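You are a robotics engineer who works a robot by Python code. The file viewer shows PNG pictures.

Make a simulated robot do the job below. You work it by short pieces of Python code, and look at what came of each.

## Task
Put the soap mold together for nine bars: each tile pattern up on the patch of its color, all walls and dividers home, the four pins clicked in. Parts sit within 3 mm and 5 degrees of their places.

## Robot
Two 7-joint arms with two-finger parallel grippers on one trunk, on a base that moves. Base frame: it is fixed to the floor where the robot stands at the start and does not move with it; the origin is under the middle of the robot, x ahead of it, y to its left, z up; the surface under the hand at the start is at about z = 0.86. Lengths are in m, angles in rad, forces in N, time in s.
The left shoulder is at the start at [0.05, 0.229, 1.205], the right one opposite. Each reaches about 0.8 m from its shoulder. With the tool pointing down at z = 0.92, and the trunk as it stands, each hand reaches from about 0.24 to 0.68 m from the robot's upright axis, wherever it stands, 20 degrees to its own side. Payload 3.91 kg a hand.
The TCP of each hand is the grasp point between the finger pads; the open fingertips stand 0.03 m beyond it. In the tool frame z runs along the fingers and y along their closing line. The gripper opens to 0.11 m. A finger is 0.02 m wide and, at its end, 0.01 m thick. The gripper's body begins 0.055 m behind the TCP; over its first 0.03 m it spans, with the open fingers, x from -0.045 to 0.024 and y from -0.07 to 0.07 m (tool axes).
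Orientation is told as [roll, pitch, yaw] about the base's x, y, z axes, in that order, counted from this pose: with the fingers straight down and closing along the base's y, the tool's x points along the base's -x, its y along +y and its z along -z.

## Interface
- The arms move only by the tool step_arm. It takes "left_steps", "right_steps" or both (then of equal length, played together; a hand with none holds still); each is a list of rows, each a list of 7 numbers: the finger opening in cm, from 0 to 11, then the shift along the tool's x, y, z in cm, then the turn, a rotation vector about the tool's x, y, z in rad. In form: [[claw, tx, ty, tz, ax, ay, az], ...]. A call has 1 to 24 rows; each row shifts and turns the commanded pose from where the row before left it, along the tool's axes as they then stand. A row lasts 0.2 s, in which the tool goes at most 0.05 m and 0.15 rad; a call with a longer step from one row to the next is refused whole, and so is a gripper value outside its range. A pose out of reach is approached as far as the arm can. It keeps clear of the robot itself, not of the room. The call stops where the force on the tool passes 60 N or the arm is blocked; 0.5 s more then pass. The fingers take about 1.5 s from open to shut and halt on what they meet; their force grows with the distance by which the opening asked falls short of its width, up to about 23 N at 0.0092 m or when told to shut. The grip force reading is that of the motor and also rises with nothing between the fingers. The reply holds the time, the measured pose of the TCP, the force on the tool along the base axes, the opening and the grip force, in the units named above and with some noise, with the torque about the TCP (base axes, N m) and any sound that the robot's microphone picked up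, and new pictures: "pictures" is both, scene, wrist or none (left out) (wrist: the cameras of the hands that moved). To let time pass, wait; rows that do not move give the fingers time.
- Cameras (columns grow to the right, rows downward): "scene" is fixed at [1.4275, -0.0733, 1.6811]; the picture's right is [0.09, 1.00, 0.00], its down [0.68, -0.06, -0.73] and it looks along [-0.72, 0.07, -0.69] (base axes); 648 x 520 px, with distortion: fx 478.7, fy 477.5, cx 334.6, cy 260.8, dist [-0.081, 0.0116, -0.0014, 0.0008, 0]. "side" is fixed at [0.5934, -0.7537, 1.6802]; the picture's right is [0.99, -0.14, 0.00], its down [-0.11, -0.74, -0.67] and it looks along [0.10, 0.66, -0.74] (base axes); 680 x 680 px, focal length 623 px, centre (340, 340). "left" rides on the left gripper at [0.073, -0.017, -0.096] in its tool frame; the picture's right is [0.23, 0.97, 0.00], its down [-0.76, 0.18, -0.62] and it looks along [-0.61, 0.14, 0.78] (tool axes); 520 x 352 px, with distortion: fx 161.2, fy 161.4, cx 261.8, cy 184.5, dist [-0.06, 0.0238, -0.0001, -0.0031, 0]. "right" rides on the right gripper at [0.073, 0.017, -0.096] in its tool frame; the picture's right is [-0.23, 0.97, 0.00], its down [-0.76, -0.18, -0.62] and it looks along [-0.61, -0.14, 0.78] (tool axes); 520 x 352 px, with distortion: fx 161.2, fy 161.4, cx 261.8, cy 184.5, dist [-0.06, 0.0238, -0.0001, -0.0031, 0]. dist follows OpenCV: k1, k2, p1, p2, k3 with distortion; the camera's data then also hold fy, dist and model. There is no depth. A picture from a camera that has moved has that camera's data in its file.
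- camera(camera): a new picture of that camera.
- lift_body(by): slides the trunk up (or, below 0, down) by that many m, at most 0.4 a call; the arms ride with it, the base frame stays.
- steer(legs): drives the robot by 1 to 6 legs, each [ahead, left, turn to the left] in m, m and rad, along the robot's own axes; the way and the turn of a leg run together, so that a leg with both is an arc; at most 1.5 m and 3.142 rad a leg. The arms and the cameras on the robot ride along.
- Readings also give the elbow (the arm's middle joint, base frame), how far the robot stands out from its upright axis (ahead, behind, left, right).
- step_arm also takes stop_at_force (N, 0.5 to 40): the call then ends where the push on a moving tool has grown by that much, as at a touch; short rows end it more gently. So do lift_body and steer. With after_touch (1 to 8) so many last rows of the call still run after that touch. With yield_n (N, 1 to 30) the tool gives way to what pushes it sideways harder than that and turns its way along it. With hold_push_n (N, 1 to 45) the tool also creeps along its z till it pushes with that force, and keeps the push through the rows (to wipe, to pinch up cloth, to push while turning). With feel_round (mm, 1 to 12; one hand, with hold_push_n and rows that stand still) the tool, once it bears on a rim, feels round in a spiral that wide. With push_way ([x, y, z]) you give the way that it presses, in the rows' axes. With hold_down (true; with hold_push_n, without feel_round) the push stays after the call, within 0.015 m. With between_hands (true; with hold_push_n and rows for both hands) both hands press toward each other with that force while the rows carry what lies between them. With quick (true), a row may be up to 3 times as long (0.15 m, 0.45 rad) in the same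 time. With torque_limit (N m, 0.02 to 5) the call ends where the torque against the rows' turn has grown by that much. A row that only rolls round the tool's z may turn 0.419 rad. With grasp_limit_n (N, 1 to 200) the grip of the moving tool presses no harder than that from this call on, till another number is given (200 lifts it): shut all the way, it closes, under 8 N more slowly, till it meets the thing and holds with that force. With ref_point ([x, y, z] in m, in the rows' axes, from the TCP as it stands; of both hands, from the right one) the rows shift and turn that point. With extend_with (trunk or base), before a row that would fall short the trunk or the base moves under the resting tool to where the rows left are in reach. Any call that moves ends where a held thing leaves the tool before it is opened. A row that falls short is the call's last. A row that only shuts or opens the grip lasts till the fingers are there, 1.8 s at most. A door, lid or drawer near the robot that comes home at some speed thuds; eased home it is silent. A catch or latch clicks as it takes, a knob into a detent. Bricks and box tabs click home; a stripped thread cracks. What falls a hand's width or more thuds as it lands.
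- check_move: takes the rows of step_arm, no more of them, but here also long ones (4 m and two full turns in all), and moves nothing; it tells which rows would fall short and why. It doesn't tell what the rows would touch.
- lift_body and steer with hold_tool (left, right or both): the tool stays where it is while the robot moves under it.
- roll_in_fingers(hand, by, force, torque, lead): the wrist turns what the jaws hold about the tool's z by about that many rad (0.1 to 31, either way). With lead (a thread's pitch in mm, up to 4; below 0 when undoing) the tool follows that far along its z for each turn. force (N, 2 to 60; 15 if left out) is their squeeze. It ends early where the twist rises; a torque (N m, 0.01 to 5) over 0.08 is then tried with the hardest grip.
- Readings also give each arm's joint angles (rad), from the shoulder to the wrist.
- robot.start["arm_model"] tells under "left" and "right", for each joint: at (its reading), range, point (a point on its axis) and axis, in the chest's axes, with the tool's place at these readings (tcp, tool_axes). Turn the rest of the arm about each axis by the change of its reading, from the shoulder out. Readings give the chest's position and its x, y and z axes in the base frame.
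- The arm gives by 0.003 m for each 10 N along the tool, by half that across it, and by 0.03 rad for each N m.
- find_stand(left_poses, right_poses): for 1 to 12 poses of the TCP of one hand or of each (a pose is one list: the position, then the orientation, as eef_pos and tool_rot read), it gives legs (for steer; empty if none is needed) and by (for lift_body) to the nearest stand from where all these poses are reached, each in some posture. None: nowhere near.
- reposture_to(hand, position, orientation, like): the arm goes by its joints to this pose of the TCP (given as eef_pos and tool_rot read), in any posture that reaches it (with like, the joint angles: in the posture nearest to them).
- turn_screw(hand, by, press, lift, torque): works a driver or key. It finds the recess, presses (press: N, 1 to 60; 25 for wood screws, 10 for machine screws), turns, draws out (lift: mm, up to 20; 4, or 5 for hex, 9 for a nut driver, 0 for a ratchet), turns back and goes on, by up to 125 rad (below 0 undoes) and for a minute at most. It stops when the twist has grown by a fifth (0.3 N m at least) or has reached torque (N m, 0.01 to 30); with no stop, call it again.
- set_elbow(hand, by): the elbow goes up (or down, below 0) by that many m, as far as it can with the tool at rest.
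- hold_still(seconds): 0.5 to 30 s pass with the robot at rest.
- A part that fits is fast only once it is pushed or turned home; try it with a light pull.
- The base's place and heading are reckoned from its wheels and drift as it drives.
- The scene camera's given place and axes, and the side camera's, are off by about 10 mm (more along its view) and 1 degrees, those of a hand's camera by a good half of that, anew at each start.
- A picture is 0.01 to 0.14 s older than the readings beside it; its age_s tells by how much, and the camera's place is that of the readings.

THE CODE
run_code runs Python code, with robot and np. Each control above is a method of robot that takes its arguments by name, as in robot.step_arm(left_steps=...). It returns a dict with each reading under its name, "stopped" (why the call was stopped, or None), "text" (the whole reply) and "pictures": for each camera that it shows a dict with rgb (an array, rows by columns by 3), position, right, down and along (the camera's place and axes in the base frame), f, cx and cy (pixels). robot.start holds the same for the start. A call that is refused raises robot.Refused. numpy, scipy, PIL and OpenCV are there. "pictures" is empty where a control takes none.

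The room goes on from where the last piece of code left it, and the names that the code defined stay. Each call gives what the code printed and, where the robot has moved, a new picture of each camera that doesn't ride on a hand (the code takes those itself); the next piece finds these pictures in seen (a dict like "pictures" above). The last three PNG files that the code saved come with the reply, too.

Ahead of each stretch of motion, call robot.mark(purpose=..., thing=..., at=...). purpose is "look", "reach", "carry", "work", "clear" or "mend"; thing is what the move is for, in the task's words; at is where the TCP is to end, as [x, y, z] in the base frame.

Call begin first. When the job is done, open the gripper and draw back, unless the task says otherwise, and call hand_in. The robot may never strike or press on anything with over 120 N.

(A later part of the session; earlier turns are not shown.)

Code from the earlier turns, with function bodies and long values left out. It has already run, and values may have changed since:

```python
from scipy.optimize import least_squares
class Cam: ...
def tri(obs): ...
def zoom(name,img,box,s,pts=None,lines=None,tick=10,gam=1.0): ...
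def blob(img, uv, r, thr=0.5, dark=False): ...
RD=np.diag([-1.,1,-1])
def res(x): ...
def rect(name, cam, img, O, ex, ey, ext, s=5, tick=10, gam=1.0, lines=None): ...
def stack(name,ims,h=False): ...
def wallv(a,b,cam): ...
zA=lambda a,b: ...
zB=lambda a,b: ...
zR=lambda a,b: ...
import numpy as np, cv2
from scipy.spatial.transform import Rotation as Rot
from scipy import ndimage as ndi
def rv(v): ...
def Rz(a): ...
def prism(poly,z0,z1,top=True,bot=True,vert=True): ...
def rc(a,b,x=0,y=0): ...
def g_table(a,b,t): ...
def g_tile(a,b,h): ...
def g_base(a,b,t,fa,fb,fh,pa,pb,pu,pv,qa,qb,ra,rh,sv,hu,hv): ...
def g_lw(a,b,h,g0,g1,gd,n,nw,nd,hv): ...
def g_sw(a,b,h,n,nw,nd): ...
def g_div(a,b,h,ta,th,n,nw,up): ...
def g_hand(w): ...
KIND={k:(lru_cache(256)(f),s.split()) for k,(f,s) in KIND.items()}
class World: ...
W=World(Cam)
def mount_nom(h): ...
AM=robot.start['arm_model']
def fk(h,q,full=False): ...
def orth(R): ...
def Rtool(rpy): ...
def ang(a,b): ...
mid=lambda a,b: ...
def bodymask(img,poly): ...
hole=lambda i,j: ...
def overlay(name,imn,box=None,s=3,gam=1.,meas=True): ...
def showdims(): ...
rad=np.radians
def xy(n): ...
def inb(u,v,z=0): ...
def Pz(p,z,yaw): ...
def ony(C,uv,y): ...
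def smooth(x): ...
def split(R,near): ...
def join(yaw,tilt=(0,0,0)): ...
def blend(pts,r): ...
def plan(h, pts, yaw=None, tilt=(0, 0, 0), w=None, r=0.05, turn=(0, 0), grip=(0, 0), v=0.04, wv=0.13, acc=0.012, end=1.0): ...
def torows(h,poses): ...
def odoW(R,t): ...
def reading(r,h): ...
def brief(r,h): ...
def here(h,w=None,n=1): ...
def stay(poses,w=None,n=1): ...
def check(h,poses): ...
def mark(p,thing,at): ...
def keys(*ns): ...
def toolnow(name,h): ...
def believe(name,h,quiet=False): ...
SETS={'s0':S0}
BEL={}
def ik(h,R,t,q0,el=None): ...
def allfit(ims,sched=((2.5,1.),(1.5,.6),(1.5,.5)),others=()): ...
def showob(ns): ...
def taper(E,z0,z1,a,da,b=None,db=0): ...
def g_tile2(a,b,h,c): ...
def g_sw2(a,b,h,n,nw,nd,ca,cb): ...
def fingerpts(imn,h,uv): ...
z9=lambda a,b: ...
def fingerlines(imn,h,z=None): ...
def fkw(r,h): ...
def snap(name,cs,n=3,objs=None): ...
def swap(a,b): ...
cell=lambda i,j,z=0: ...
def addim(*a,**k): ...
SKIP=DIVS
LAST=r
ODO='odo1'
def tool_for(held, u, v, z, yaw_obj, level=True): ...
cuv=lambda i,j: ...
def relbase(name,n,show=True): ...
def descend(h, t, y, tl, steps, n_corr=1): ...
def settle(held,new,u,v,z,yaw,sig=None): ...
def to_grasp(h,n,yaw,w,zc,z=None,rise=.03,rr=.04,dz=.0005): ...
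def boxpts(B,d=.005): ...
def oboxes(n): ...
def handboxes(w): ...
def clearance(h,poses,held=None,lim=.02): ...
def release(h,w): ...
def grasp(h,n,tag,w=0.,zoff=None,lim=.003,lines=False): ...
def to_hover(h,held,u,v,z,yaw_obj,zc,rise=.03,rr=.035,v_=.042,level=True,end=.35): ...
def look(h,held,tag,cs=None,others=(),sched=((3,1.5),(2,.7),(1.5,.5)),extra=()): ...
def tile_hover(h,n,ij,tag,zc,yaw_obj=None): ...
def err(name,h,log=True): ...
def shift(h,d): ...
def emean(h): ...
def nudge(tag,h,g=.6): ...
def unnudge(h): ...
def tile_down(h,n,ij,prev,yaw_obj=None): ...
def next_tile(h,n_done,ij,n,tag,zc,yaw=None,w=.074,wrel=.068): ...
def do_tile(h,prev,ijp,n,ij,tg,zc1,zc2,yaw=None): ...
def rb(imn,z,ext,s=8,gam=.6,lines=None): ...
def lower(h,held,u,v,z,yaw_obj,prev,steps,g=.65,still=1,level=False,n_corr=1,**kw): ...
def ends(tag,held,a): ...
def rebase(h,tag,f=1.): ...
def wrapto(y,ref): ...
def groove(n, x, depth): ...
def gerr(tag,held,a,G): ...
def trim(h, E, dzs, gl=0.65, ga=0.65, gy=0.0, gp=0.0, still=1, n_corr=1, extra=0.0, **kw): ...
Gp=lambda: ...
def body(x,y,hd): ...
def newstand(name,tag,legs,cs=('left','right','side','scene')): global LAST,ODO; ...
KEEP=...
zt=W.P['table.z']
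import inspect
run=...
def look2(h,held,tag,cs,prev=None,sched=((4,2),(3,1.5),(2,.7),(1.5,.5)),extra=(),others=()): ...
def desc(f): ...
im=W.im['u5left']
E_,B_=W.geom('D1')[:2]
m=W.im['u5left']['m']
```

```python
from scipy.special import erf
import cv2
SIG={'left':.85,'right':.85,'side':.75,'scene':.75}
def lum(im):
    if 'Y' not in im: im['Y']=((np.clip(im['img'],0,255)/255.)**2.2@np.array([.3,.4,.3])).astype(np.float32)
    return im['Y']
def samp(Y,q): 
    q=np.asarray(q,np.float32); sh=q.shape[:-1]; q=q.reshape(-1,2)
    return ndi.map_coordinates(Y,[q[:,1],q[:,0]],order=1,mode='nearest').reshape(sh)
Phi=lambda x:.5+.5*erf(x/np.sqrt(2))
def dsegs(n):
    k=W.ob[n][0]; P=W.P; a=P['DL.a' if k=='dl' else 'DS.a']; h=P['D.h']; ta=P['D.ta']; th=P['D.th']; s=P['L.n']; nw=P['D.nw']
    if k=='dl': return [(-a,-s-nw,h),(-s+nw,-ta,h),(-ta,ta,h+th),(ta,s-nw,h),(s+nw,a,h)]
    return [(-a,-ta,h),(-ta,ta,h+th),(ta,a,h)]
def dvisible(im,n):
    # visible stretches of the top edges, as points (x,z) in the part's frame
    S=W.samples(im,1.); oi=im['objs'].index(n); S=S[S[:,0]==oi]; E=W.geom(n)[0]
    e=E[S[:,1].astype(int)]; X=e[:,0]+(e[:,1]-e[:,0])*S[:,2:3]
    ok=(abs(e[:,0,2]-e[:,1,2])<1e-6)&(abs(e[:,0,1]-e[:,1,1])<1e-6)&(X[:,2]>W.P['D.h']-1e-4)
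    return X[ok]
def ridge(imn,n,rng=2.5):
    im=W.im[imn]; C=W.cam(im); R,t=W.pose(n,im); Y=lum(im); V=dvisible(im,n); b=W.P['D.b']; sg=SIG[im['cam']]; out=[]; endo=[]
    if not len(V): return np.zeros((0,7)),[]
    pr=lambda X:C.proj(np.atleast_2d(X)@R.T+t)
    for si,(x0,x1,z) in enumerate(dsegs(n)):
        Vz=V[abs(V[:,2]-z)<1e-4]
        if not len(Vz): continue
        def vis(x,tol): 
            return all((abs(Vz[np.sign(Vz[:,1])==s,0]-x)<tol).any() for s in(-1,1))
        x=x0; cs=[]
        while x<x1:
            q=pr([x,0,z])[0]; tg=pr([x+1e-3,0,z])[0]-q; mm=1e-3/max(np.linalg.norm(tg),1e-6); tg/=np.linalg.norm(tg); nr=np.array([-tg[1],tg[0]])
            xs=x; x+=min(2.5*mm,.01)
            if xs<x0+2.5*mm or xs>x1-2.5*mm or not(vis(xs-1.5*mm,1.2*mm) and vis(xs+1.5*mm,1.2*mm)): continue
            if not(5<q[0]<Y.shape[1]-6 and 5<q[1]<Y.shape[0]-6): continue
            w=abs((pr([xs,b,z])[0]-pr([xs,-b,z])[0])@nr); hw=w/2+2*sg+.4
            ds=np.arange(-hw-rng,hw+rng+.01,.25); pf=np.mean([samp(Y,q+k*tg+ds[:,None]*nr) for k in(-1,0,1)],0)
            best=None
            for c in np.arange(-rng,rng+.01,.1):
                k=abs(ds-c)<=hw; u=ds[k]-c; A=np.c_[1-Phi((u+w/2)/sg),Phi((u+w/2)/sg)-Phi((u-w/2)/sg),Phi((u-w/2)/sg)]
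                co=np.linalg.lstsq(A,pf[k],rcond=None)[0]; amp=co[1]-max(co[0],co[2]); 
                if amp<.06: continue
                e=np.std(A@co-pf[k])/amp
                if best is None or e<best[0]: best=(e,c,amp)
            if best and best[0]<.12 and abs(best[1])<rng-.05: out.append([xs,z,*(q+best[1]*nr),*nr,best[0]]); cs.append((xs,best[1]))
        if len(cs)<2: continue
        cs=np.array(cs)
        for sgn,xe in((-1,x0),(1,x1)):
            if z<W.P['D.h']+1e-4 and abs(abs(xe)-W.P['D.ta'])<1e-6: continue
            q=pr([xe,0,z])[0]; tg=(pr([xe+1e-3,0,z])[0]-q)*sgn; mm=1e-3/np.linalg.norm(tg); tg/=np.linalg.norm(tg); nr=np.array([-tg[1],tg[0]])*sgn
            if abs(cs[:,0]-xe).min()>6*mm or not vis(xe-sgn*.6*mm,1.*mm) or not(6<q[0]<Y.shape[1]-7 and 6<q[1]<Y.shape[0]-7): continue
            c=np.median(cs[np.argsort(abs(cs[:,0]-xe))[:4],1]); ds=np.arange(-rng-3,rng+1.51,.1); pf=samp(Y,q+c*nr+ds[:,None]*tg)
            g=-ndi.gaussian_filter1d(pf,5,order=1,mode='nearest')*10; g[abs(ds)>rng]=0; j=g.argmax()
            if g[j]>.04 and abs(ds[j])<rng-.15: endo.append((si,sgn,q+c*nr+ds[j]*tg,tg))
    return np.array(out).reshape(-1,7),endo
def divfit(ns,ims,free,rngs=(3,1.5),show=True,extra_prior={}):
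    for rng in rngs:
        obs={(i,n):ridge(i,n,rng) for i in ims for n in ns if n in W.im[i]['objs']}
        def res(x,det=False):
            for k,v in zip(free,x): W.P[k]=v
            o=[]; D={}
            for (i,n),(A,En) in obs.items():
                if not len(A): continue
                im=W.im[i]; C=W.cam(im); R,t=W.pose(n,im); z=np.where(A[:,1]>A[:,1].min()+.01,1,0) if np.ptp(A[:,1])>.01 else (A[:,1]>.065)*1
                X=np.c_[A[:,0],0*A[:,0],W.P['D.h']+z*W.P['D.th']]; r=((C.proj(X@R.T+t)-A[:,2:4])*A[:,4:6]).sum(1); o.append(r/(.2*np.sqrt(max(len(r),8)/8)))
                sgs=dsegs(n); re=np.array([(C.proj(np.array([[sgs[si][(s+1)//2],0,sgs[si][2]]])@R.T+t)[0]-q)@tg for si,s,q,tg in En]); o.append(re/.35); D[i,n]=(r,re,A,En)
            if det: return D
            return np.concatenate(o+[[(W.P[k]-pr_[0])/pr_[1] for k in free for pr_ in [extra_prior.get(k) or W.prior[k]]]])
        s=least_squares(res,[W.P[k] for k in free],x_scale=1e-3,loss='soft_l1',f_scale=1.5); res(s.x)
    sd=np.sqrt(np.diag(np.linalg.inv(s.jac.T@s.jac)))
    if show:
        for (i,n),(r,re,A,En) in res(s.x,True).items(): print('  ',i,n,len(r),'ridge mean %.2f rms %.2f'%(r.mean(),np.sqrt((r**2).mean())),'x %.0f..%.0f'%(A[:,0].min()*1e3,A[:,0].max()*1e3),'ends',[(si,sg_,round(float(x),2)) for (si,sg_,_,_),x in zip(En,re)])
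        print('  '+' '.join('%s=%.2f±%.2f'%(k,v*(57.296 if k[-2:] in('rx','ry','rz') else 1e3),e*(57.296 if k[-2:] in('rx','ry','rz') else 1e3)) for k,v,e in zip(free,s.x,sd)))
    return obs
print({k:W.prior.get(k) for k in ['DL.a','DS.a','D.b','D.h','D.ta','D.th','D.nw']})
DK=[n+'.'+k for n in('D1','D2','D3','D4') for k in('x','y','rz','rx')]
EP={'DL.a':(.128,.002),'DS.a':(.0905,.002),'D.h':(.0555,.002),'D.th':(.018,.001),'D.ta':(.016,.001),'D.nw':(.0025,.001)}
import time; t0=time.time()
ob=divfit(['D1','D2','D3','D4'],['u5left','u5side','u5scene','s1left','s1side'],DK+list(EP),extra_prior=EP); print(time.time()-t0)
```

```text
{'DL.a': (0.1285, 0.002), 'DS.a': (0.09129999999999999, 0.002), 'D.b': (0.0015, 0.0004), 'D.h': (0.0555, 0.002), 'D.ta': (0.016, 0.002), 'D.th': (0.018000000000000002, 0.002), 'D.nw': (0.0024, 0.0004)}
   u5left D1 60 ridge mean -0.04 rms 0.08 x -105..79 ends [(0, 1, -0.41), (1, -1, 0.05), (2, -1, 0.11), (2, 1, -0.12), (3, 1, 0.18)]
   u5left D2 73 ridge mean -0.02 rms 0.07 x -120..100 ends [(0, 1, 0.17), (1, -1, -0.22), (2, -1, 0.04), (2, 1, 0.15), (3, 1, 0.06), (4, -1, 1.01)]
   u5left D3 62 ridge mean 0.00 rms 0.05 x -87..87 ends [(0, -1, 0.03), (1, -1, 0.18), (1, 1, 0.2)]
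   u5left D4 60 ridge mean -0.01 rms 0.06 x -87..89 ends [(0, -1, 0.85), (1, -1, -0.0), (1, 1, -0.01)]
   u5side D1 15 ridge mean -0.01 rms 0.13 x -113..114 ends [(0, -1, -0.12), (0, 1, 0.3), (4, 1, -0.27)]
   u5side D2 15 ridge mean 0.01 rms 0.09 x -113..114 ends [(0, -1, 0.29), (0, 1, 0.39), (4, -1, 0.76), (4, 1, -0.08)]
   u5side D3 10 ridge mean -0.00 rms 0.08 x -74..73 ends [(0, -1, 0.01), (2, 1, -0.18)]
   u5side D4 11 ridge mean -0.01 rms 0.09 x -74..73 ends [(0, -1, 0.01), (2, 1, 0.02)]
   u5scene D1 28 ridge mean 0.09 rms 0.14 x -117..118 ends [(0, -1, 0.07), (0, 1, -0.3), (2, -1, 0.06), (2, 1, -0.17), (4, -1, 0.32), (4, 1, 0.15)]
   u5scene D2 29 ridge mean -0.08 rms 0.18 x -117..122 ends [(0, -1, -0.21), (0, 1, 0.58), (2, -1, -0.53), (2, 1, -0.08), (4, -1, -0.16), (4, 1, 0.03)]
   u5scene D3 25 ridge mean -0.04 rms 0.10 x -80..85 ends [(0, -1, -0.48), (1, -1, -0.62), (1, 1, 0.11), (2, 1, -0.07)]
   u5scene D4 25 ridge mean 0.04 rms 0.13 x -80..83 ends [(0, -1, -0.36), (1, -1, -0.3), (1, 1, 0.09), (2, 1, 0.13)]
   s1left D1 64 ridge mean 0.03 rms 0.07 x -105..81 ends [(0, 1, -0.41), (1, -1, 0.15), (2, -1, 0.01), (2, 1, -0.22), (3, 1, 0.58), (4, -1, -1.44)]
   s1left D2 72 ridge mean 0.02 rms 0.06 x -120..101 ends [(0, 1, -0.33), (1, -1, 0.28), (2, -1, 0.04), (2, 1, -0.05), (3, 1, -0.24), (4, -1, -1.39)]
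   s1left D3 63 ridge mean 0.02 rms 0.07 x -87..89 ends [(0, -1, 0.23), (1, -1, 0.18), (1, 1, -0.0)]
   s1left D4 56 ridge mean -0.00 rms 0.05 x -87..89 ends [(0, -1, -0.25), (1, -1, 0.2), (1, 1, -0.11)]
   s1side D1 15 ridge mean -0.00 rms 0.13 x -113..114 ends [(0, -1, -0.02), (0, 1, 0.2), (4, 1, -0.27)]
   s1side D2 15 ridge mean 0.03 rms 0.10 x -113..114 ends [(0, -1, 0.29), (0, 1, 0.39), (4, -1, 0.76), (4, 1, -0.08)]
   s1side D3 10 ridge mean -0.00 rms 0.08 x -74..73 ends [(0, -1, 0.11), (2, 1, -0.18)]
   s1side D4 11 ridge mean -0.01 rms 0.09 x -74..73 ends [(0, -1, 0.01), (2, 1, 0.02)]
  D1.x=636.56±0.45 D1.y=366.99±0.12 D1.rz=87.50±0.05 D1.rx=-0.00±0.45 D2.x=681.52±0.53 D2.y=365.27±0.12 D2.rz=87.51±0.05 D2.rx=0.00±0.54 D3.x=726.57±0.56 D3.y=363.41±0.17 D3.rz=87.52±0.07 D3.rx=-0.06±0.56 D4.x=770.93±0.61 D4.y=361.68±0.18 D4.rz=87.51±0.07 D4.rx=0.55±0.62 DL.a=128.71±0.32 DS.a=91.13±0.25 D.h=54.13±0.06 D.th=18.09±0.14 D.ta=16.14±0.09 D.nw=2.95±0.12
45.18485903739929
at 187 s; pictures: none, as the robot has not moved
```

```python
for k in EP: W.prior[k]=(W.P[k],.0004)
print(np.array(AM['left']['range']).round(2))
r=LAST; q0=np.array(r['left_joint angles']); print(q0, r['chest position'], np.round(r['chest axes'],3), r['stands out'])
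Ro,to=odoW()[:2] if False else (None,None)
def iktest(S,hd,poses,cz=1.21):
    q=q0.copy()
    for nm,p,yw in poses:
        Rc=Rz(hd); tc=np.array([S[0],S[1],cz])+Rc@np.array([-.003,0,0]); R=Rc.T@Rz(rad(yw))@RD; t=Rc.T@(np.array(p)-tc)
        o=ik('left',R,t,q); qq=o[0]; rg=np.array(AM['left']['range'])
        print('%-6s'%nm,np.round(qq,2),'margin %.2f'%np.minimum(qq-rg[:,0],rg[:,1]-qq).min(),[np.round(x,4) for x in o[1:]])
PS=[('D1',[.6366,.367,.917],-92.5),('D4',[.771,.362,.917],-92.5),('L1',inb(-.0295,0,.063),-103.3),('L2up',inb(.0295,0,.13),-103.3),('S1',inb(0,-.042,.063),-13.3),('S2up',inb(0,.042,.13),-13.3),
 ('pin1',[.899,.272,.95],-45),('pin4',[.906,.436,.95],-45),('pin4up',[.906,.436,1.05],-45),('h00',inb(-.0956,-.153,.08),-60),('h10',inb(.0956,-.153,.08),-60),('h10up',inb(.0956,-.153,.16),-60),('h01',inb(-.0956,.153,.08),-60),('h11',inb(.0956,.153,.08),-60)]
iktest((.295,-.045),rad(-15),PS)
R_,t_=W.pose('table'); print(t_,W.v('table'),W.P['T.a'],W.P['T.b'])
```

```text
[[-1.15  2.97]
 [-0.4   2.57]
 [-2.57  2.57]
 [ 0.03  2.51]
 [-2.86  2.86]
 [-2.01  2.01]
 [-3.    3.  ]]
[ 1.581  1.192 -1.539  2.138  1.592 -1.606 -0.309] [0.1763, -0.002, 1.2064] [[ 1.     0.006  0.   ]
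 [-0.006  1.     0.   ]
 [-0.    -0.     1.   ]] [0.435, 0.295, 0.572, 0.598]
D1     [ 1.39  1.96 -1.82  2.14  1.4  -1.18 -1.15] margin 0.38 [np.float64(0.0), array([[ 0.05  ,  0.1646,  0.    ],
       [ 0.05  ,  0.229 ,  0.    ],
       [ 0.0155,  0.3151,  0.0065],
       [-0.0483,  0.5234,  0.0135],
       [ 0.0415,  0.5248, -0.026 ],
       [ 0.2264,  0.4864, -0.103 ],
       [ 0.2264,  0.4863, -0.158 ]])]
D4     [ 1.39  1.56 -1.72  1.7   1.53 -1.25 -1.2 ] margin 0.76 [np.float64(0.0), array([[ 5.000e-02,  1.646e-01,  0.000e+00],
       [ 5.000e-02,  2.290e-01,  0.000e+00],
       [ 5.130e-02,  3.220e-01, -2.000e-04],
       [ 7.340e-02,  5.387e-01, -7.100e-03],
       [ 1.661e-01,  5.450e-01, -3.840e-02],
       [ 3.575e-01,  5.163e-01, -1.030e-01],
       [ 3.575e-01,  5.163e-01, -1.580e-01]])]
L1     [ 1.4   0.42 -1.64  1.92  1.38 -1.5  -0.03] margin 0.51 [np.float64(0.0), array([[ 0.05  ,  0.1646,  0.    ],
       [ 0.05  ,  0.229 ,  0.    ],
       [ 0.1336,  0.2672, -0.0141],
       [ 0.3365,  0.3382, -0.0499],
       [ 0.3619,  0.2441, -0.061 ],
       [ 0.3743,  0.0411, -0.0763],
       [ 0.3742,  0.0411, -0.1313]])]
L2up   [ 1.54  0.4  -1.57  1.73  1.55 -1.57 -0.21] margin 0.44 [np.float64(0.0), array([[ 0.05  ,  0.1646,  0.    ],
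       [ 0.05  ,  0.229 ,  0.    ],
       [ 0.1358,  0.2648, -0.0022],
       [ 0.3437,  0.3299, -0.0077],
       [ 0.3856,  0.2412, -0.0086],
       [ 0.4332,  0.0429, -0.0093],
       [ 0.4332,  0.0429, -0.0643]])]
S1     [ 1.34  0.28 -1.55  1.72  1.35 -1.56  1.47] margin 0.45 [np.float64(0.0), array([[ 5.000e-02,  1.646e-01,  0.000e+00],
       [ 5.000e-02,  2.290e-01,  0.000e+00],
       [ 1.372e-01,  2.545e-01, -2.010e-02],
       [ 3.459e-01,  2.948e-01, -6.790e-02],
       [ 3.780e-01,  2.023e-01, -7.360e-02],
       [ 4.051e-01,  1.000e-04, -7.630e-02],
       [ 4.050e-01,  1.000e-04, -1.313e-01]])]
S2up   [ 1.53  0.55 -1.55  1.93  1.54 -1.58  1.4 ] margin 0.43 [np.float64(0.0), array([[ 0.05  ,  0.1646,  0.    ],
       [ 0.05  ,  0.229 ,  0.    ],
       [ 0.1292,  0.2777, -0.0032],
       [ 0.3243,  0.3744, -0.011 ],
       [ 0.3627,  0.2841, -0.0109],
       [ 0.4025,  0.0841, -0.0093],
       [ 0.4025,  0.0841, -0.0643]])]
pin1   [ 1.43  1.09 -1.59  1.26  1.55 -1.41 -0.35] margin 0.59 [np.float64(0.0), array([[ 0.05  ,  0.1646,  0.    ],
       [ 0.05  ,  0.229 ,  0.    ],
       [ 0.0925,  0.3115, -0.0059],
       [ 0.2093,  0.4948, -0.0227],
       [ 0.3061,  0.4979, -0.0381],
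       [ 0.5045,  0.4626, -0.07  ],
       [ 0.5044,  0.4625, -0.125 ]])]
pin4   [ 1.4   1.13 -1.56  0.78  1.62 -1.42 -0.88] margin 0.59 [np.float64(0.0), array([[ 0.05  ,  0.1646,  0.    ],
       [ 0.05  ,  0.229 ,  0.    ],
       [ 0.0889,  0.3133, -0.0066],
       [ 0.1974,  0.5013, -0.025 ],
       [ 0.2796,  0.553 , -0.0387],
       [ 0.4688,  0.6228, -0.07  ],
       [ 0.4688,  0.6228, -0.125 ]])]
pin4up [ 1.63  1.16 -1.55  0.82  1.54 -1.64 -0.86] margin 0.36 [np.float64(0.0), array([[ 0.05  ,  0.1646,  0.    ],
       [ 0.05  ,  0.229 ,  0.    ],
       [ 0.0874,  0.3141,  0.0023],
       [ 0.193 ,  0.5046,  0.0092],
       [ 0.2768,  0.5553,  0.0154],
       [ 0.4688,  0.6228,  0.03  ],
       [ 0.4688,  0.6228, -0.025 ]])]
h00    [ 1.39 -0.08 -1.6   1.68  1.39 -1.57  0.98] margin 0.32 [np.float64(0.0), array([[ 0.05  ,  0.1646,  0.    ],
       [ 0.05  ,  0.229 ,  0.    ],
       [ 0.1412,  0.2216, -0.0167],
       [ 0.3522,  0.1843, -0.0562],
       [ 0.3528,  0.0862, -0.0597],
       [ 0.3129, -0.1138, -0.0593],
       [ 0.3129, -0.1138, -0.1143]])]
h10    [ 1.46 -0.2  -1.6   0.88  1.49 -1.49  0.3 ] margin 0.20 [np.float64(0.0), array([[ 0.05  ,  0.1646,  0.    ],
       [ 0.05  ,  0.229 ,  0.    ],
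       [ 0.1406,  0.2105, -0.0102],
       [ 0.3479,  0.1478, -0.0344],
       [ 0.4098,  0.0723, -0.0435],
       [ 0.504 , -0.108 , -0.0593],
       [ 0.504 , -0.108 , -0.1143]])]
h10up  [ 1.6  -0.19 -1.55  0.91  1.59 -1.6   0.32] margin 0.21 [np.float64(0.0), array([[ 0.05  ,  0.1646,  0.    ],
       [ 0.05  ,  0.229 ,  0.    ],
       [ 0.1413,  0.2113,  0.0031],
       [ 0.3503,  0.1503,  0.0107],
       [ 0.4116,  0.0738,  0.0141],
       [ 0.504 , -0.108 ,  0.0207],
       [ 0.504 , -0.108 , -0.0343]])]
h01    [ 1.38  1.02 -1.61  2.38  1.35 -1.5   0.59] margin 0.13 [np.float64(0.0), array([[ 0.05  ,  0.1646,  0.    ],
       [ 0.05  ,  0.229 ,  0.    ],
       [ 0.0982,  0.308 , -0.0093],
       [ 0.2271,  0.4818, -0.0349],
       [ 0.2646,  0.3918, -0.0457],
       [ 0.3036,  0.192 , -0.0593],
       [ 0.3035,  0.192 , -0.1143]])]
h11    [ 1.45  0.72 -1.59  1.62  1.48 -1.48  0.12] margin 0.53 [np.float64(0.0), array([[ 0.05  ,  0.1646,  0.    ],
       [ 0.05  ,  0.229 ,  0.    ],
       [ 0.1192,  0.2907, -0.0082],
       [ 0.2937,  0.4195, -0.0293],
       [ 0.3685,  0.3571, -0.0403],
       [ 0.4947,  0.1979, -0.0593],
       [ 0.4947,  0.1979, -0.1143]])]
[0.71826619 0.00318194 0.85863562] [ 0.71826619  0.00318194  0.85863562  0.          0.         -0.04370907] 0.27878422516935486 0.5243563975150127
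at 187 s; pictures: none, as the robot has not moved
```

```python
x0,y0,h0=LAST['robot x, y, heading']
def emu(S,hd,PS):
    o=[]
    for nm,p,yw in PS:
        l=Rz(-hd)@(np.array(p)-[S[0],S[1],0]); q=Rz(h0)@l+[x0,y0,0]; o.append([*map(float,q),0.,0.,float(rad(yw)-hd+h0)])
    return o
for sub in (PS[:6],PS[6:]):
    r=robot.find_stand(left_poses=emu((.295,-.045),rad(-15),sub)); print(r['text'])
```

```text
legs: []
by: 0.0
legs: [[0.075, 0.0, 0.0]]
by: -0.2
at 187 s; pictures: scene, side
```

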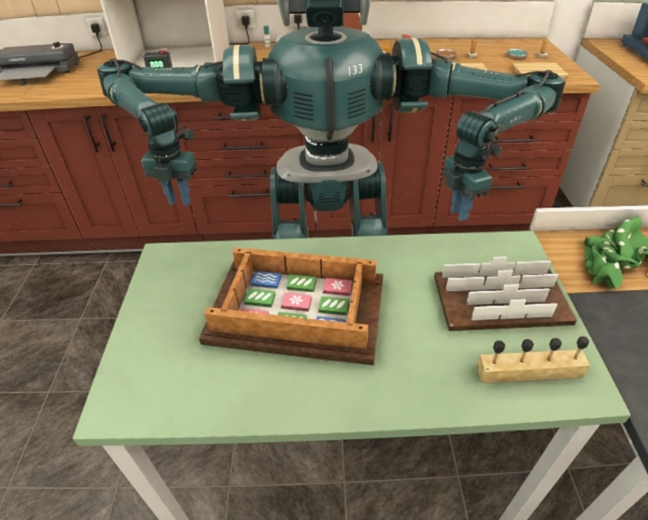

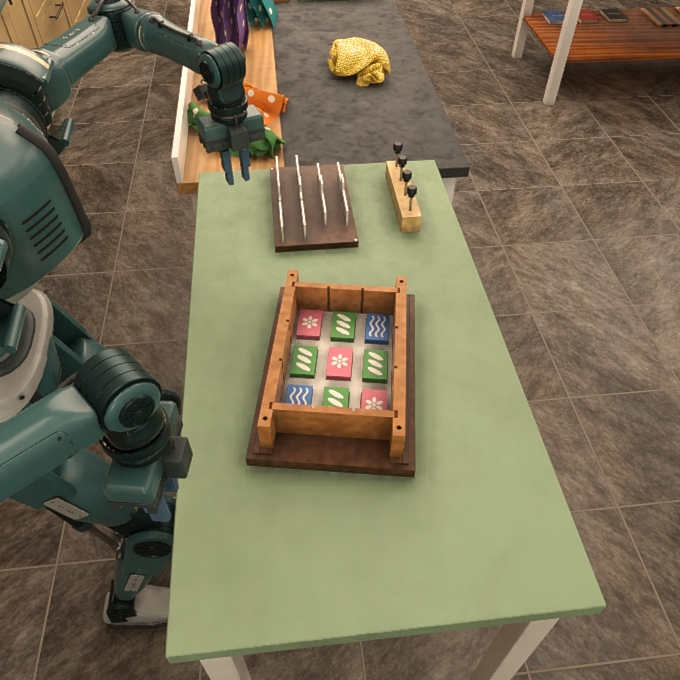

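```python
def okfrom(S,hd,P1):
    r=robot.find_stand(left_poses=emu(S,rad(hd),P1)); return r['text'].replace('\n',' ')
for P1 in PS[6:]:
    print(P1[0],okfrom((.295,-.045),-15,[P1]))
```

```text
pin1 legs: [[0.075, 0.0, 0.0]] by: 0.0
pin4 legs: [[0.075, 0.075, 0.0]] by: 0.0
pin4up legs: [[0.075, 0.075, 0.0]] by: 0.0
h00 legs: [] by: 0.0
h10 legs: [[0.075, -0.075, 0.0]] by: 0.0
h10up legs: [[0.075, -0.075, 0.0]] by: 0.0
h01 legs: [] by: 0.0
h11 legs: [] by: 0.0
at 187 s; pictures: scene, side
```

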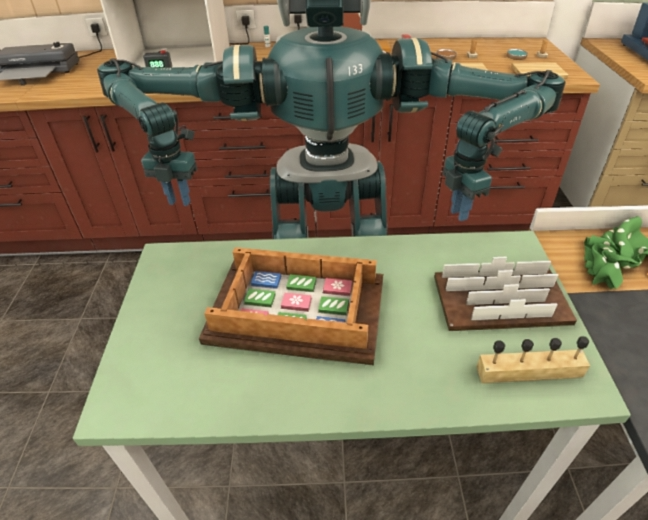

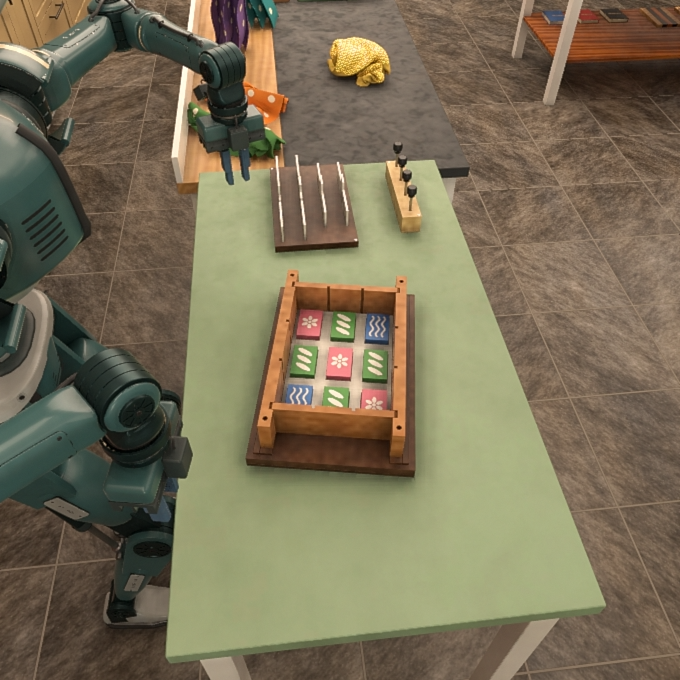

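```python
S0=np.array([x0,y0])+W.v(ODO)[:2]
def emuW(S,hd,p,yw):
    l=Rz(-hd)@(np.array(p)-[S[0],S[1],0]); return (Rz(h0)@l+[*S0,0],rad(yw)-hd+h0,np.zeros(3),.02)
def chk(S,hd,PS):
    for nm,p,yw in PS:
        print(nm,end=': '); a=emuW(S,rad(hd),[p[0],p[1],max(p[2],1.03)],yw); check('left',[a,emuW(S,rad(hd),p,yw)])
chk((.295,-.045),-15,PS[6:])
```

```text
pin1: 2 rows: every row is in reach
pin4: 2 rows: every row is in reach
pin4up: 2 rows: every row is in reach
h00: 2 rows: every row is in reach
h10: 2 rows: every row is in reach
h10up: 2 rows: every row is in reach
h01: 2 rows: every row is in reach
h11: 2 rows: every row is in reach
at 187 s; pictures: scene, side
```

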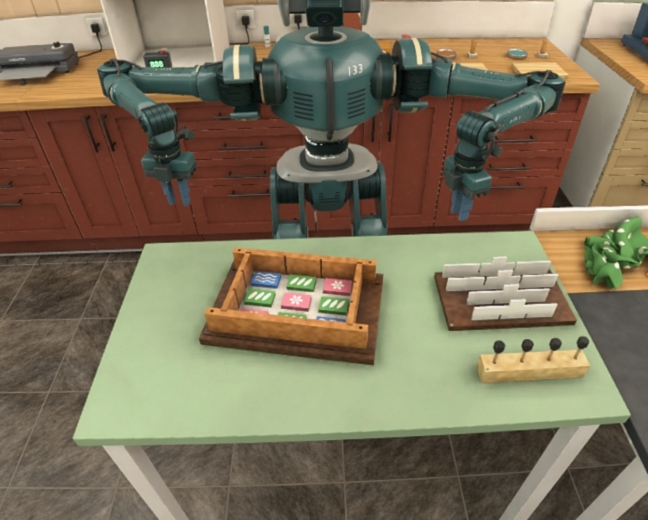

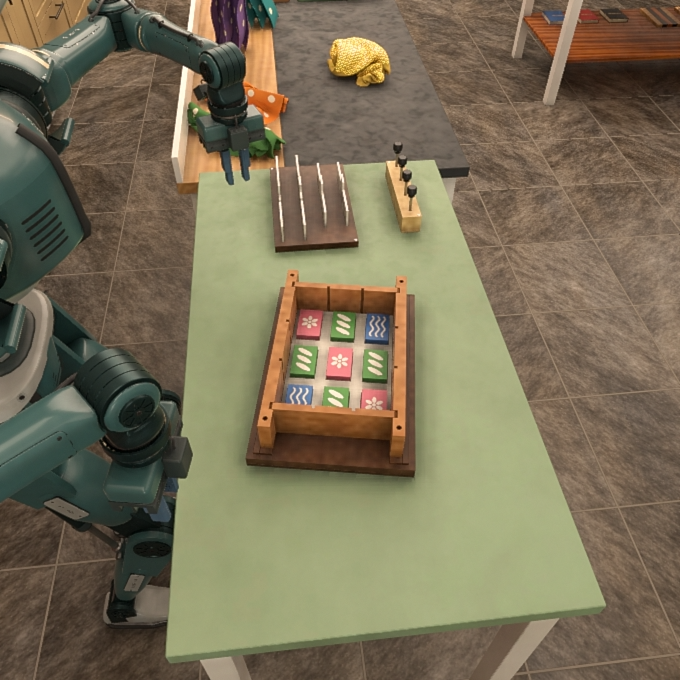

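```python
for S,hd in (((.28,-.055),-16.5),((.28,-.035),-13.5),((.31,-.035),-15)):
    print(S,hd); chk(S,hd,[PS[i] for i in (7,8,9,10,11,12)])
```

```text
(0.28, -0.055) -16.5
pin4: 2 rows: every row is in reach
pin4up: 2 rows: every row is in reach
h00: 2 rows: every row is in reach
h10: 2 rows: every row is in reach
h10up: 2 rows: every row is in reach
h01: 2 rows: every row is in reach
(0.28, -0.035) -13.5
pin4: 2 rows: every row is in reach
pin4up: 2 rows: every row is in reach
h00: 2 rows: every row is in reach
h10: 2 rows: every row is in reach
h10up: 2 rows: every row is in reach
h01: 2 rows: every row is in reach
(0.31, -0.035) -15
pin4: 2 rows: every row is in reach
pin4up: 2 rows: every row is in reach
h00: 2 rows: every row is in reach
h10: 2 rows: every row is in reach
h10up: 2 rows: every row is in reach
h01: 2 rows: every row is in reach
at 187 s; pictures: scene, side
```

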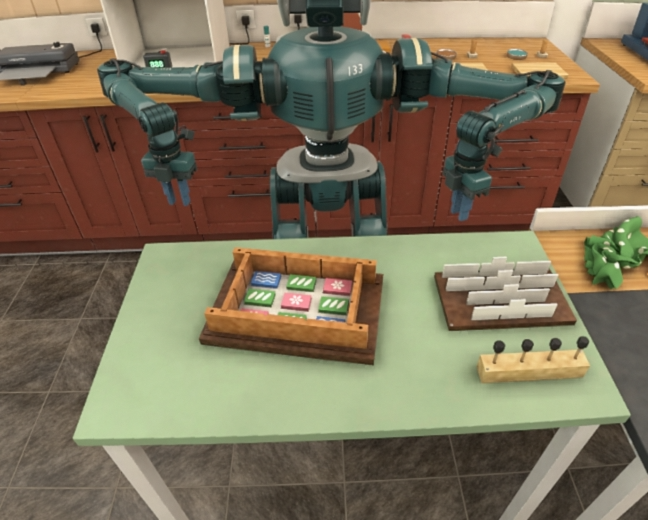

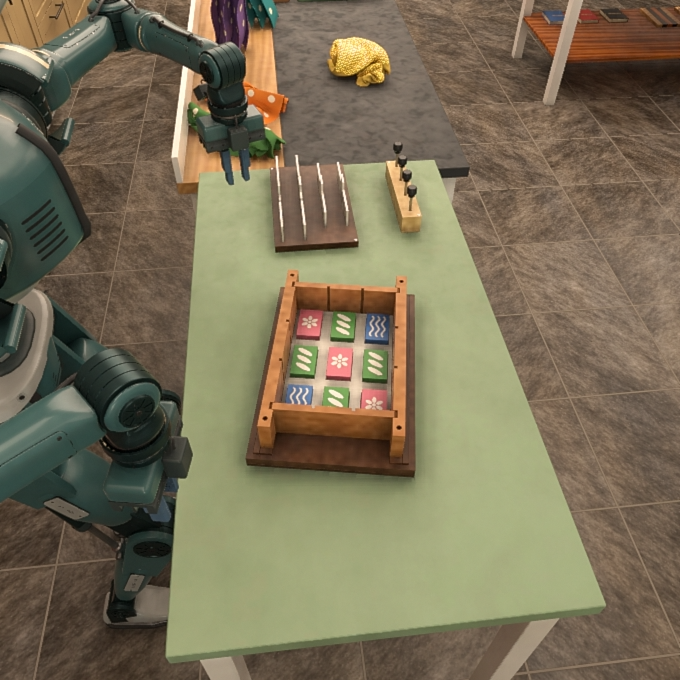

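```python
mark('reach','long divider',np.array([.727,.126,1.03]))
newstand('odo3','v0',[[.1084,-.034,-.264]])
print(BEL)
```

```text
None [0.2774, -0.046, -0.255] [0.2798, -0.0491, 1.207] [0.436, 0.295, 0.572, 0.599]
v0left 567 edges med 0.13 px; table:162/0.10 base:125/0.15 LW1q:63/0.08 SW2p:54/0.14 rack:71/0.40 block:92/0.13
v0right 546 edges med 0.11 px; table:179/0.12 base:170/0.09 LW1q:45/0.13 LW2q:77/0.14 SW1p:75/0.16
odo3 [6.47 4.22 0.  ] [ 0.   0.  -0.3] sd [0.38 0.54 0.   0.   0.   0.04]
v0.left [0.12 0.04 1.26] [-0.01 -0.05  0.01] sd [0.4  0.38 0.06 0.04 0.02 0.04]
v0.right [-0.13 -0.04  0.02] [ 0.   -0.02  0.  ] sd [0.4  0.38 0.18 0.04 0.02 0.04]
{'left': {'R': array([[-0.05500754,  0.99848518,  0.00122899],
       [ 0.99847343,  0.05500065,  0.00507356],
       [ 0.00499828,  0.0015062 , -0.99998637]]), 't': array([0.71911266, 0.12633194, 1.02876609]), 'yaw': np.float64(-1.5157640848847287), 'w': np.float64(0.02)}, 'right': {'R': array([[-8.78117249e-01,  4.78442680e-01, -1.64255773e-03],
       [ 4.78443307e-01,  8.78118444e-01,  1.32885838e-05],
       [ 1.44871807e-03, -7.74201819e-04, -9.99998651e-01]]), 't': array([ 0.43398204, -0.48190494,  1.02979716]), 'yaw': np.float64(-0.4988811052637641), 'w': np.float64(0.026)}}
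at 189 s; pictures: scene, side
```

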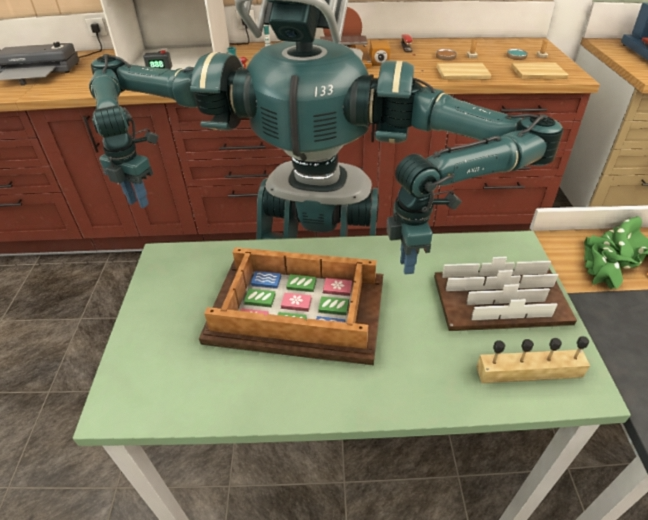

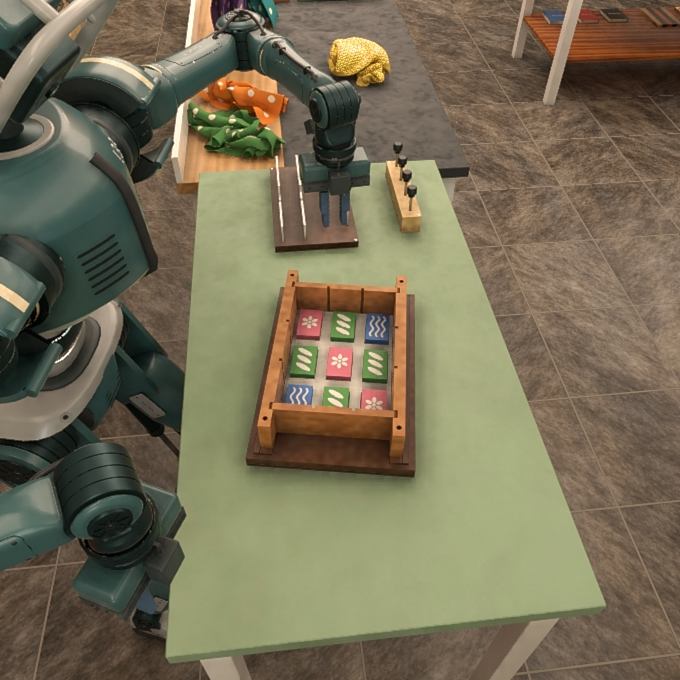

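```python
showob([n for n in W.ob if n.endswith('h') and W.ob[n][1]=='left'])
print(LAST['left_joint angles'], LAST['left_gripper_width'])
p=to_grasp('left','D1',rad(-92.5),.02,1.0,z=zt+.060,rise=.0)
print(len(p)); check('left',p); clearance('left',p)
for q in p: print((q[0]*1e3).round(1),np.degrees(q[1]).round(1),np.degrees(q[2]).round(2),q[3])
overlay('o1.png','v0left',None,2)
```

```text
GAh [ -0.19   0.09 -36.43] [ 0.17 -0.07 -0.  ] sd [0.2  0.17 0.43 0.45 0.24 0.2 ]
GBh [ 3.000e-02  2.000e-02 -3.692e+01] [-0.04 -0.11  0.2 ] sd [0.21 0.17 0.42 0.28 0.29 0.17]
GCh [ 1.030e+00  3.000e-02 -3.365e+01] [ 0.14 -0.29  0.  ] sd [0.21 0.17 0.42 0.28 0.29 0.18]
PCh [  0.76   0.04 -35.89] [ 0.01  0.   -0.14] sd [0.24 0.19 0.46 0.3  0.29 0.18]
SW2h [-3.800e-01 -2.000e-02 -6.301e+01] [ 2.3000e-01 -3.0000e-02 -1.8013e+02] sd [0.29 0.17 0.46 0.09 0.16 0.07]
[1.581, 1.192, -1.539, 2.138, 1.592, -1.607, -0.309] 0.0206
14
14 rows: every row is in reach
clearance (row:mm): {'hand-D1': '9:9 10:8 11:8 12:8 13:8', 'hand-D2': '10:19 11:17 12:17 13:17', 'hand-rack': '12:17 13:14'}
[ 719.   126.5 1022.5] -86.9 [0.09 0.28 0.  ] 0.02
[ 716.6  133.7 1008.1] -87.2 [0.08 0.27 0.  ] 0.02
[ 708.3  157.9 1000.2] -87.8 [0.07 0.24 0.  ] 0.02
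[ 696.3  192.8 1000. ] -88.5 [0.06 0.2  0.  ] 0.02
[ 683.6  229.9 1000. ] -89.3 [0.05 0.16 0.  ] 0.02
[ 670.9  267.  1000. ] -90.1 [0.04 0.12 0.  ] 0.02
[ 658.3  303.7 1000. ] -90.8 [0.03 0.08 0.  ] 0.02
[647.  336.5 999.6] -91.5 [0.01 0.05 0.  ] 0.02
[638.8 360.5 986.3] -92.1 [0.01 0.02 0.  ] 0.02
[636.6 366.9 963.4] -92.5 [0. 0. 0.] 0.02
[636.6 367.  944.4] -92.5 [0. 0. 0.] 0.02
[636.6 367.  930.6] -92.5 [0. 0. 0.] 0.02
[636.6 367.  922. ] -92.5 [0. 0. 0.] 0.02
[636.6 367.  918.6] -92.5 [0. 0. 0.] 0.02
at 189 s; pictures: scene, side, o1.png
```

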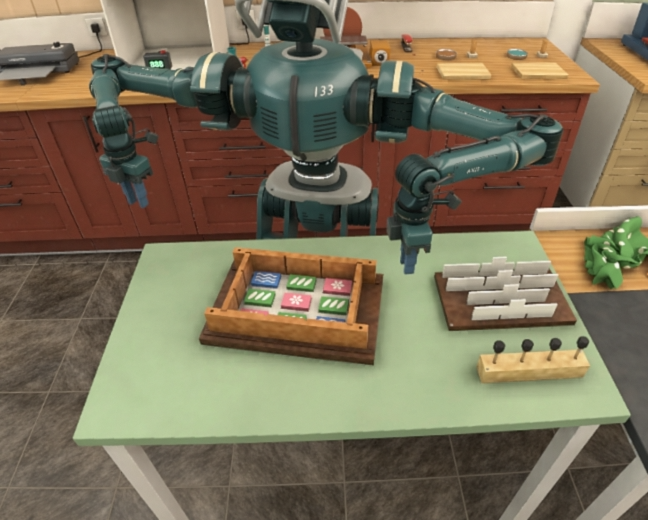

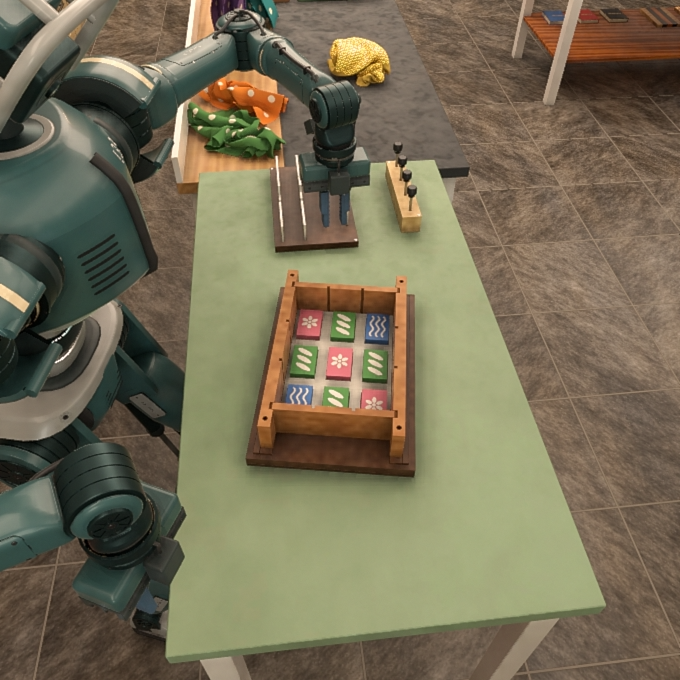

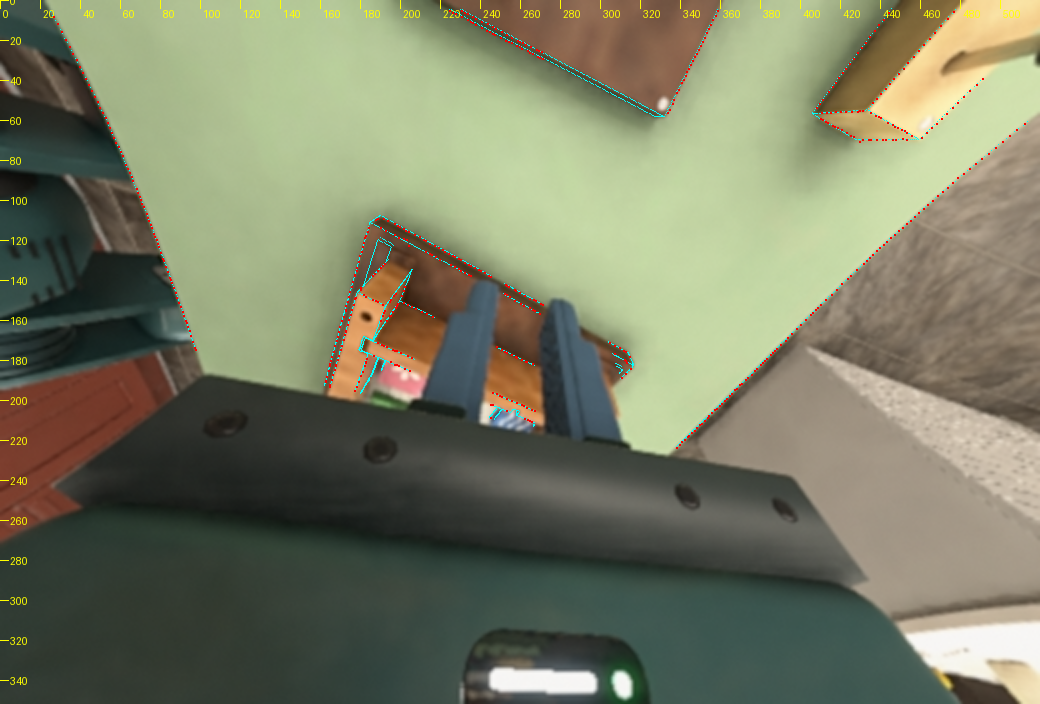

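```python
g=np.array([*xy('D1'),zt+.060])
p=plan('left',[[g[0],g[1],1.0],g],rad(-92.5),w=.02,r=.035,turn=(0,.05),v=.042,end=.5)
clearance('left',p); check('left',p)
mark('reach','long divider',g); run('left',stay(p,n=1))
look2('left',None,'v1',['left','side','scene'],None)
ob=divfit(['D1','D2'],['v1left','v1side','v1scene','u5left'],[n+'.'+k for n in('D1','D2') for k in('x','y','rz','rx')]+['D.h','D.th'])
def inhand(h,n,tag):
    R,t=toolnow(tag,h); U=R@RD; Ro,to=W.pose(n); l=U.T@(to-t); M=U.T@Ro; yw=np.arctan2(M[1,0],M[0,0]); tl=Rot.from_matrix(Rz(-yw)@M).as_rotvec()
    print(n,'in hand',(l*1e3).round(2),'yaw %.2f'%np.degrees(yw),'tilt',np.degrees(tl[:2]).round(2)); return l,yw,tl
inhand('left','D1','v1')
overlay('o1.png','v1left',(100,0,420,240),4)
```

```text
clearance (row:mm): {'hand-D1': '8:11 9:8 10:8 11:8 12:8', 'hand-D2': '10:17 11:17 12:17', 'hand-rack': '11:18 12:14'}
13 rows: every row is in reach
t=191.8 left stopped: None pos [637.5 365.9 918.4] yaw -92.49 tilt [ 0.17 -0.23] F [-0.1, -0.4, -1.0] Tq [0.02, 0.02, 0.01] w 0.0206 grip 0.1 q [1.452, 1.948, -1.848, 2.115, 1.403, -1.215, -1.161] elbow [0.3661, 0.4678, 1.2131] chest [0.2781, -0.0492, 1.2076]
   > left joints allow a turn about the tool's z of: [1.745, -4.189]
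v1left 244 edges med 0.09 px; table:63/0.11 rack:63/0.15 block:118/0.06
seen - commanded [ 1.37 -0.95 -0.57] [-0.24 -0.09  0.04]  seen - read [ 0.45  0.2  -0.01] [-0.02  0.07  0.04]
   v1left D1 23 ridge mean -0.00 rms 0.23 x -36..51 ends [(3, 1, -1.14), (4, -1, 1.34)]
   v1left D2 61 ridge mean -0.01 rms 0.07 x -5..91 ends [(2, 1, -1.08), (4, -1, 0.49)]
   v1side D1 9 ridge mean 0.00 rms 0.09 x -113..2 ends [(0, -1, -0.31), (0, 1, 0.41)]
   v1side D2 9 ridge mean 0.05 rms 0.07 x -113..2 ends [(0, -1, 0.23), (0, 1, 0.57)]
   v1scene D1 20 ridge mean 0.12 rms 0.14 x -117..118 ends [(0, -1, -0.3), (0, 1, 0.7), (4, 1, 0.39)]
   v1scene D2 29 ridge mean -0.03 rms 0.18 x -117..122 ends [(0, -1, -0.34), (0, 1, 0.74), (2, -1, -0.64), (2, 1, -0.06), (4, -1, -0.24), (4, 1, 0.24)]
   u5left D1 56 ridge mean -0.05 rms 0.08 x -105..78 ends [(0, 1, 0.09), (1, -1, -0.39), (2, -1, -0.49), (2, 1, 0.51), (3, 1, 0.9), (4, -1, 0.8)]
   u5left D2 75 ridge mean 0.01 rms 0.06 x -120..102 ends [(0, 1, 0.38), (1, -1, -0.38), (2, -1, -0.17), (2, 1, 0.25), (3, 1, 0.24), (4, -1, 0.77)]
  D1.x=636.01±0.32 D1.y=367.60±0.19 D1.rz=87.51±0.06 D1.rx=0.62±0.31 D2.x=681.10±0.54 D2.y=365.50±0.15 D2.rz=87.49±0.05 D2.rx=0.55±0.56 D.h=54.07±0.10 D.th=17.93±0.22
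D1 in hand [ -1.72  -2.09 -59.42] yaw 179.98 tilt [ 0.72 -0.24]
at 192 s; pictures: scene, side, o1.png
```

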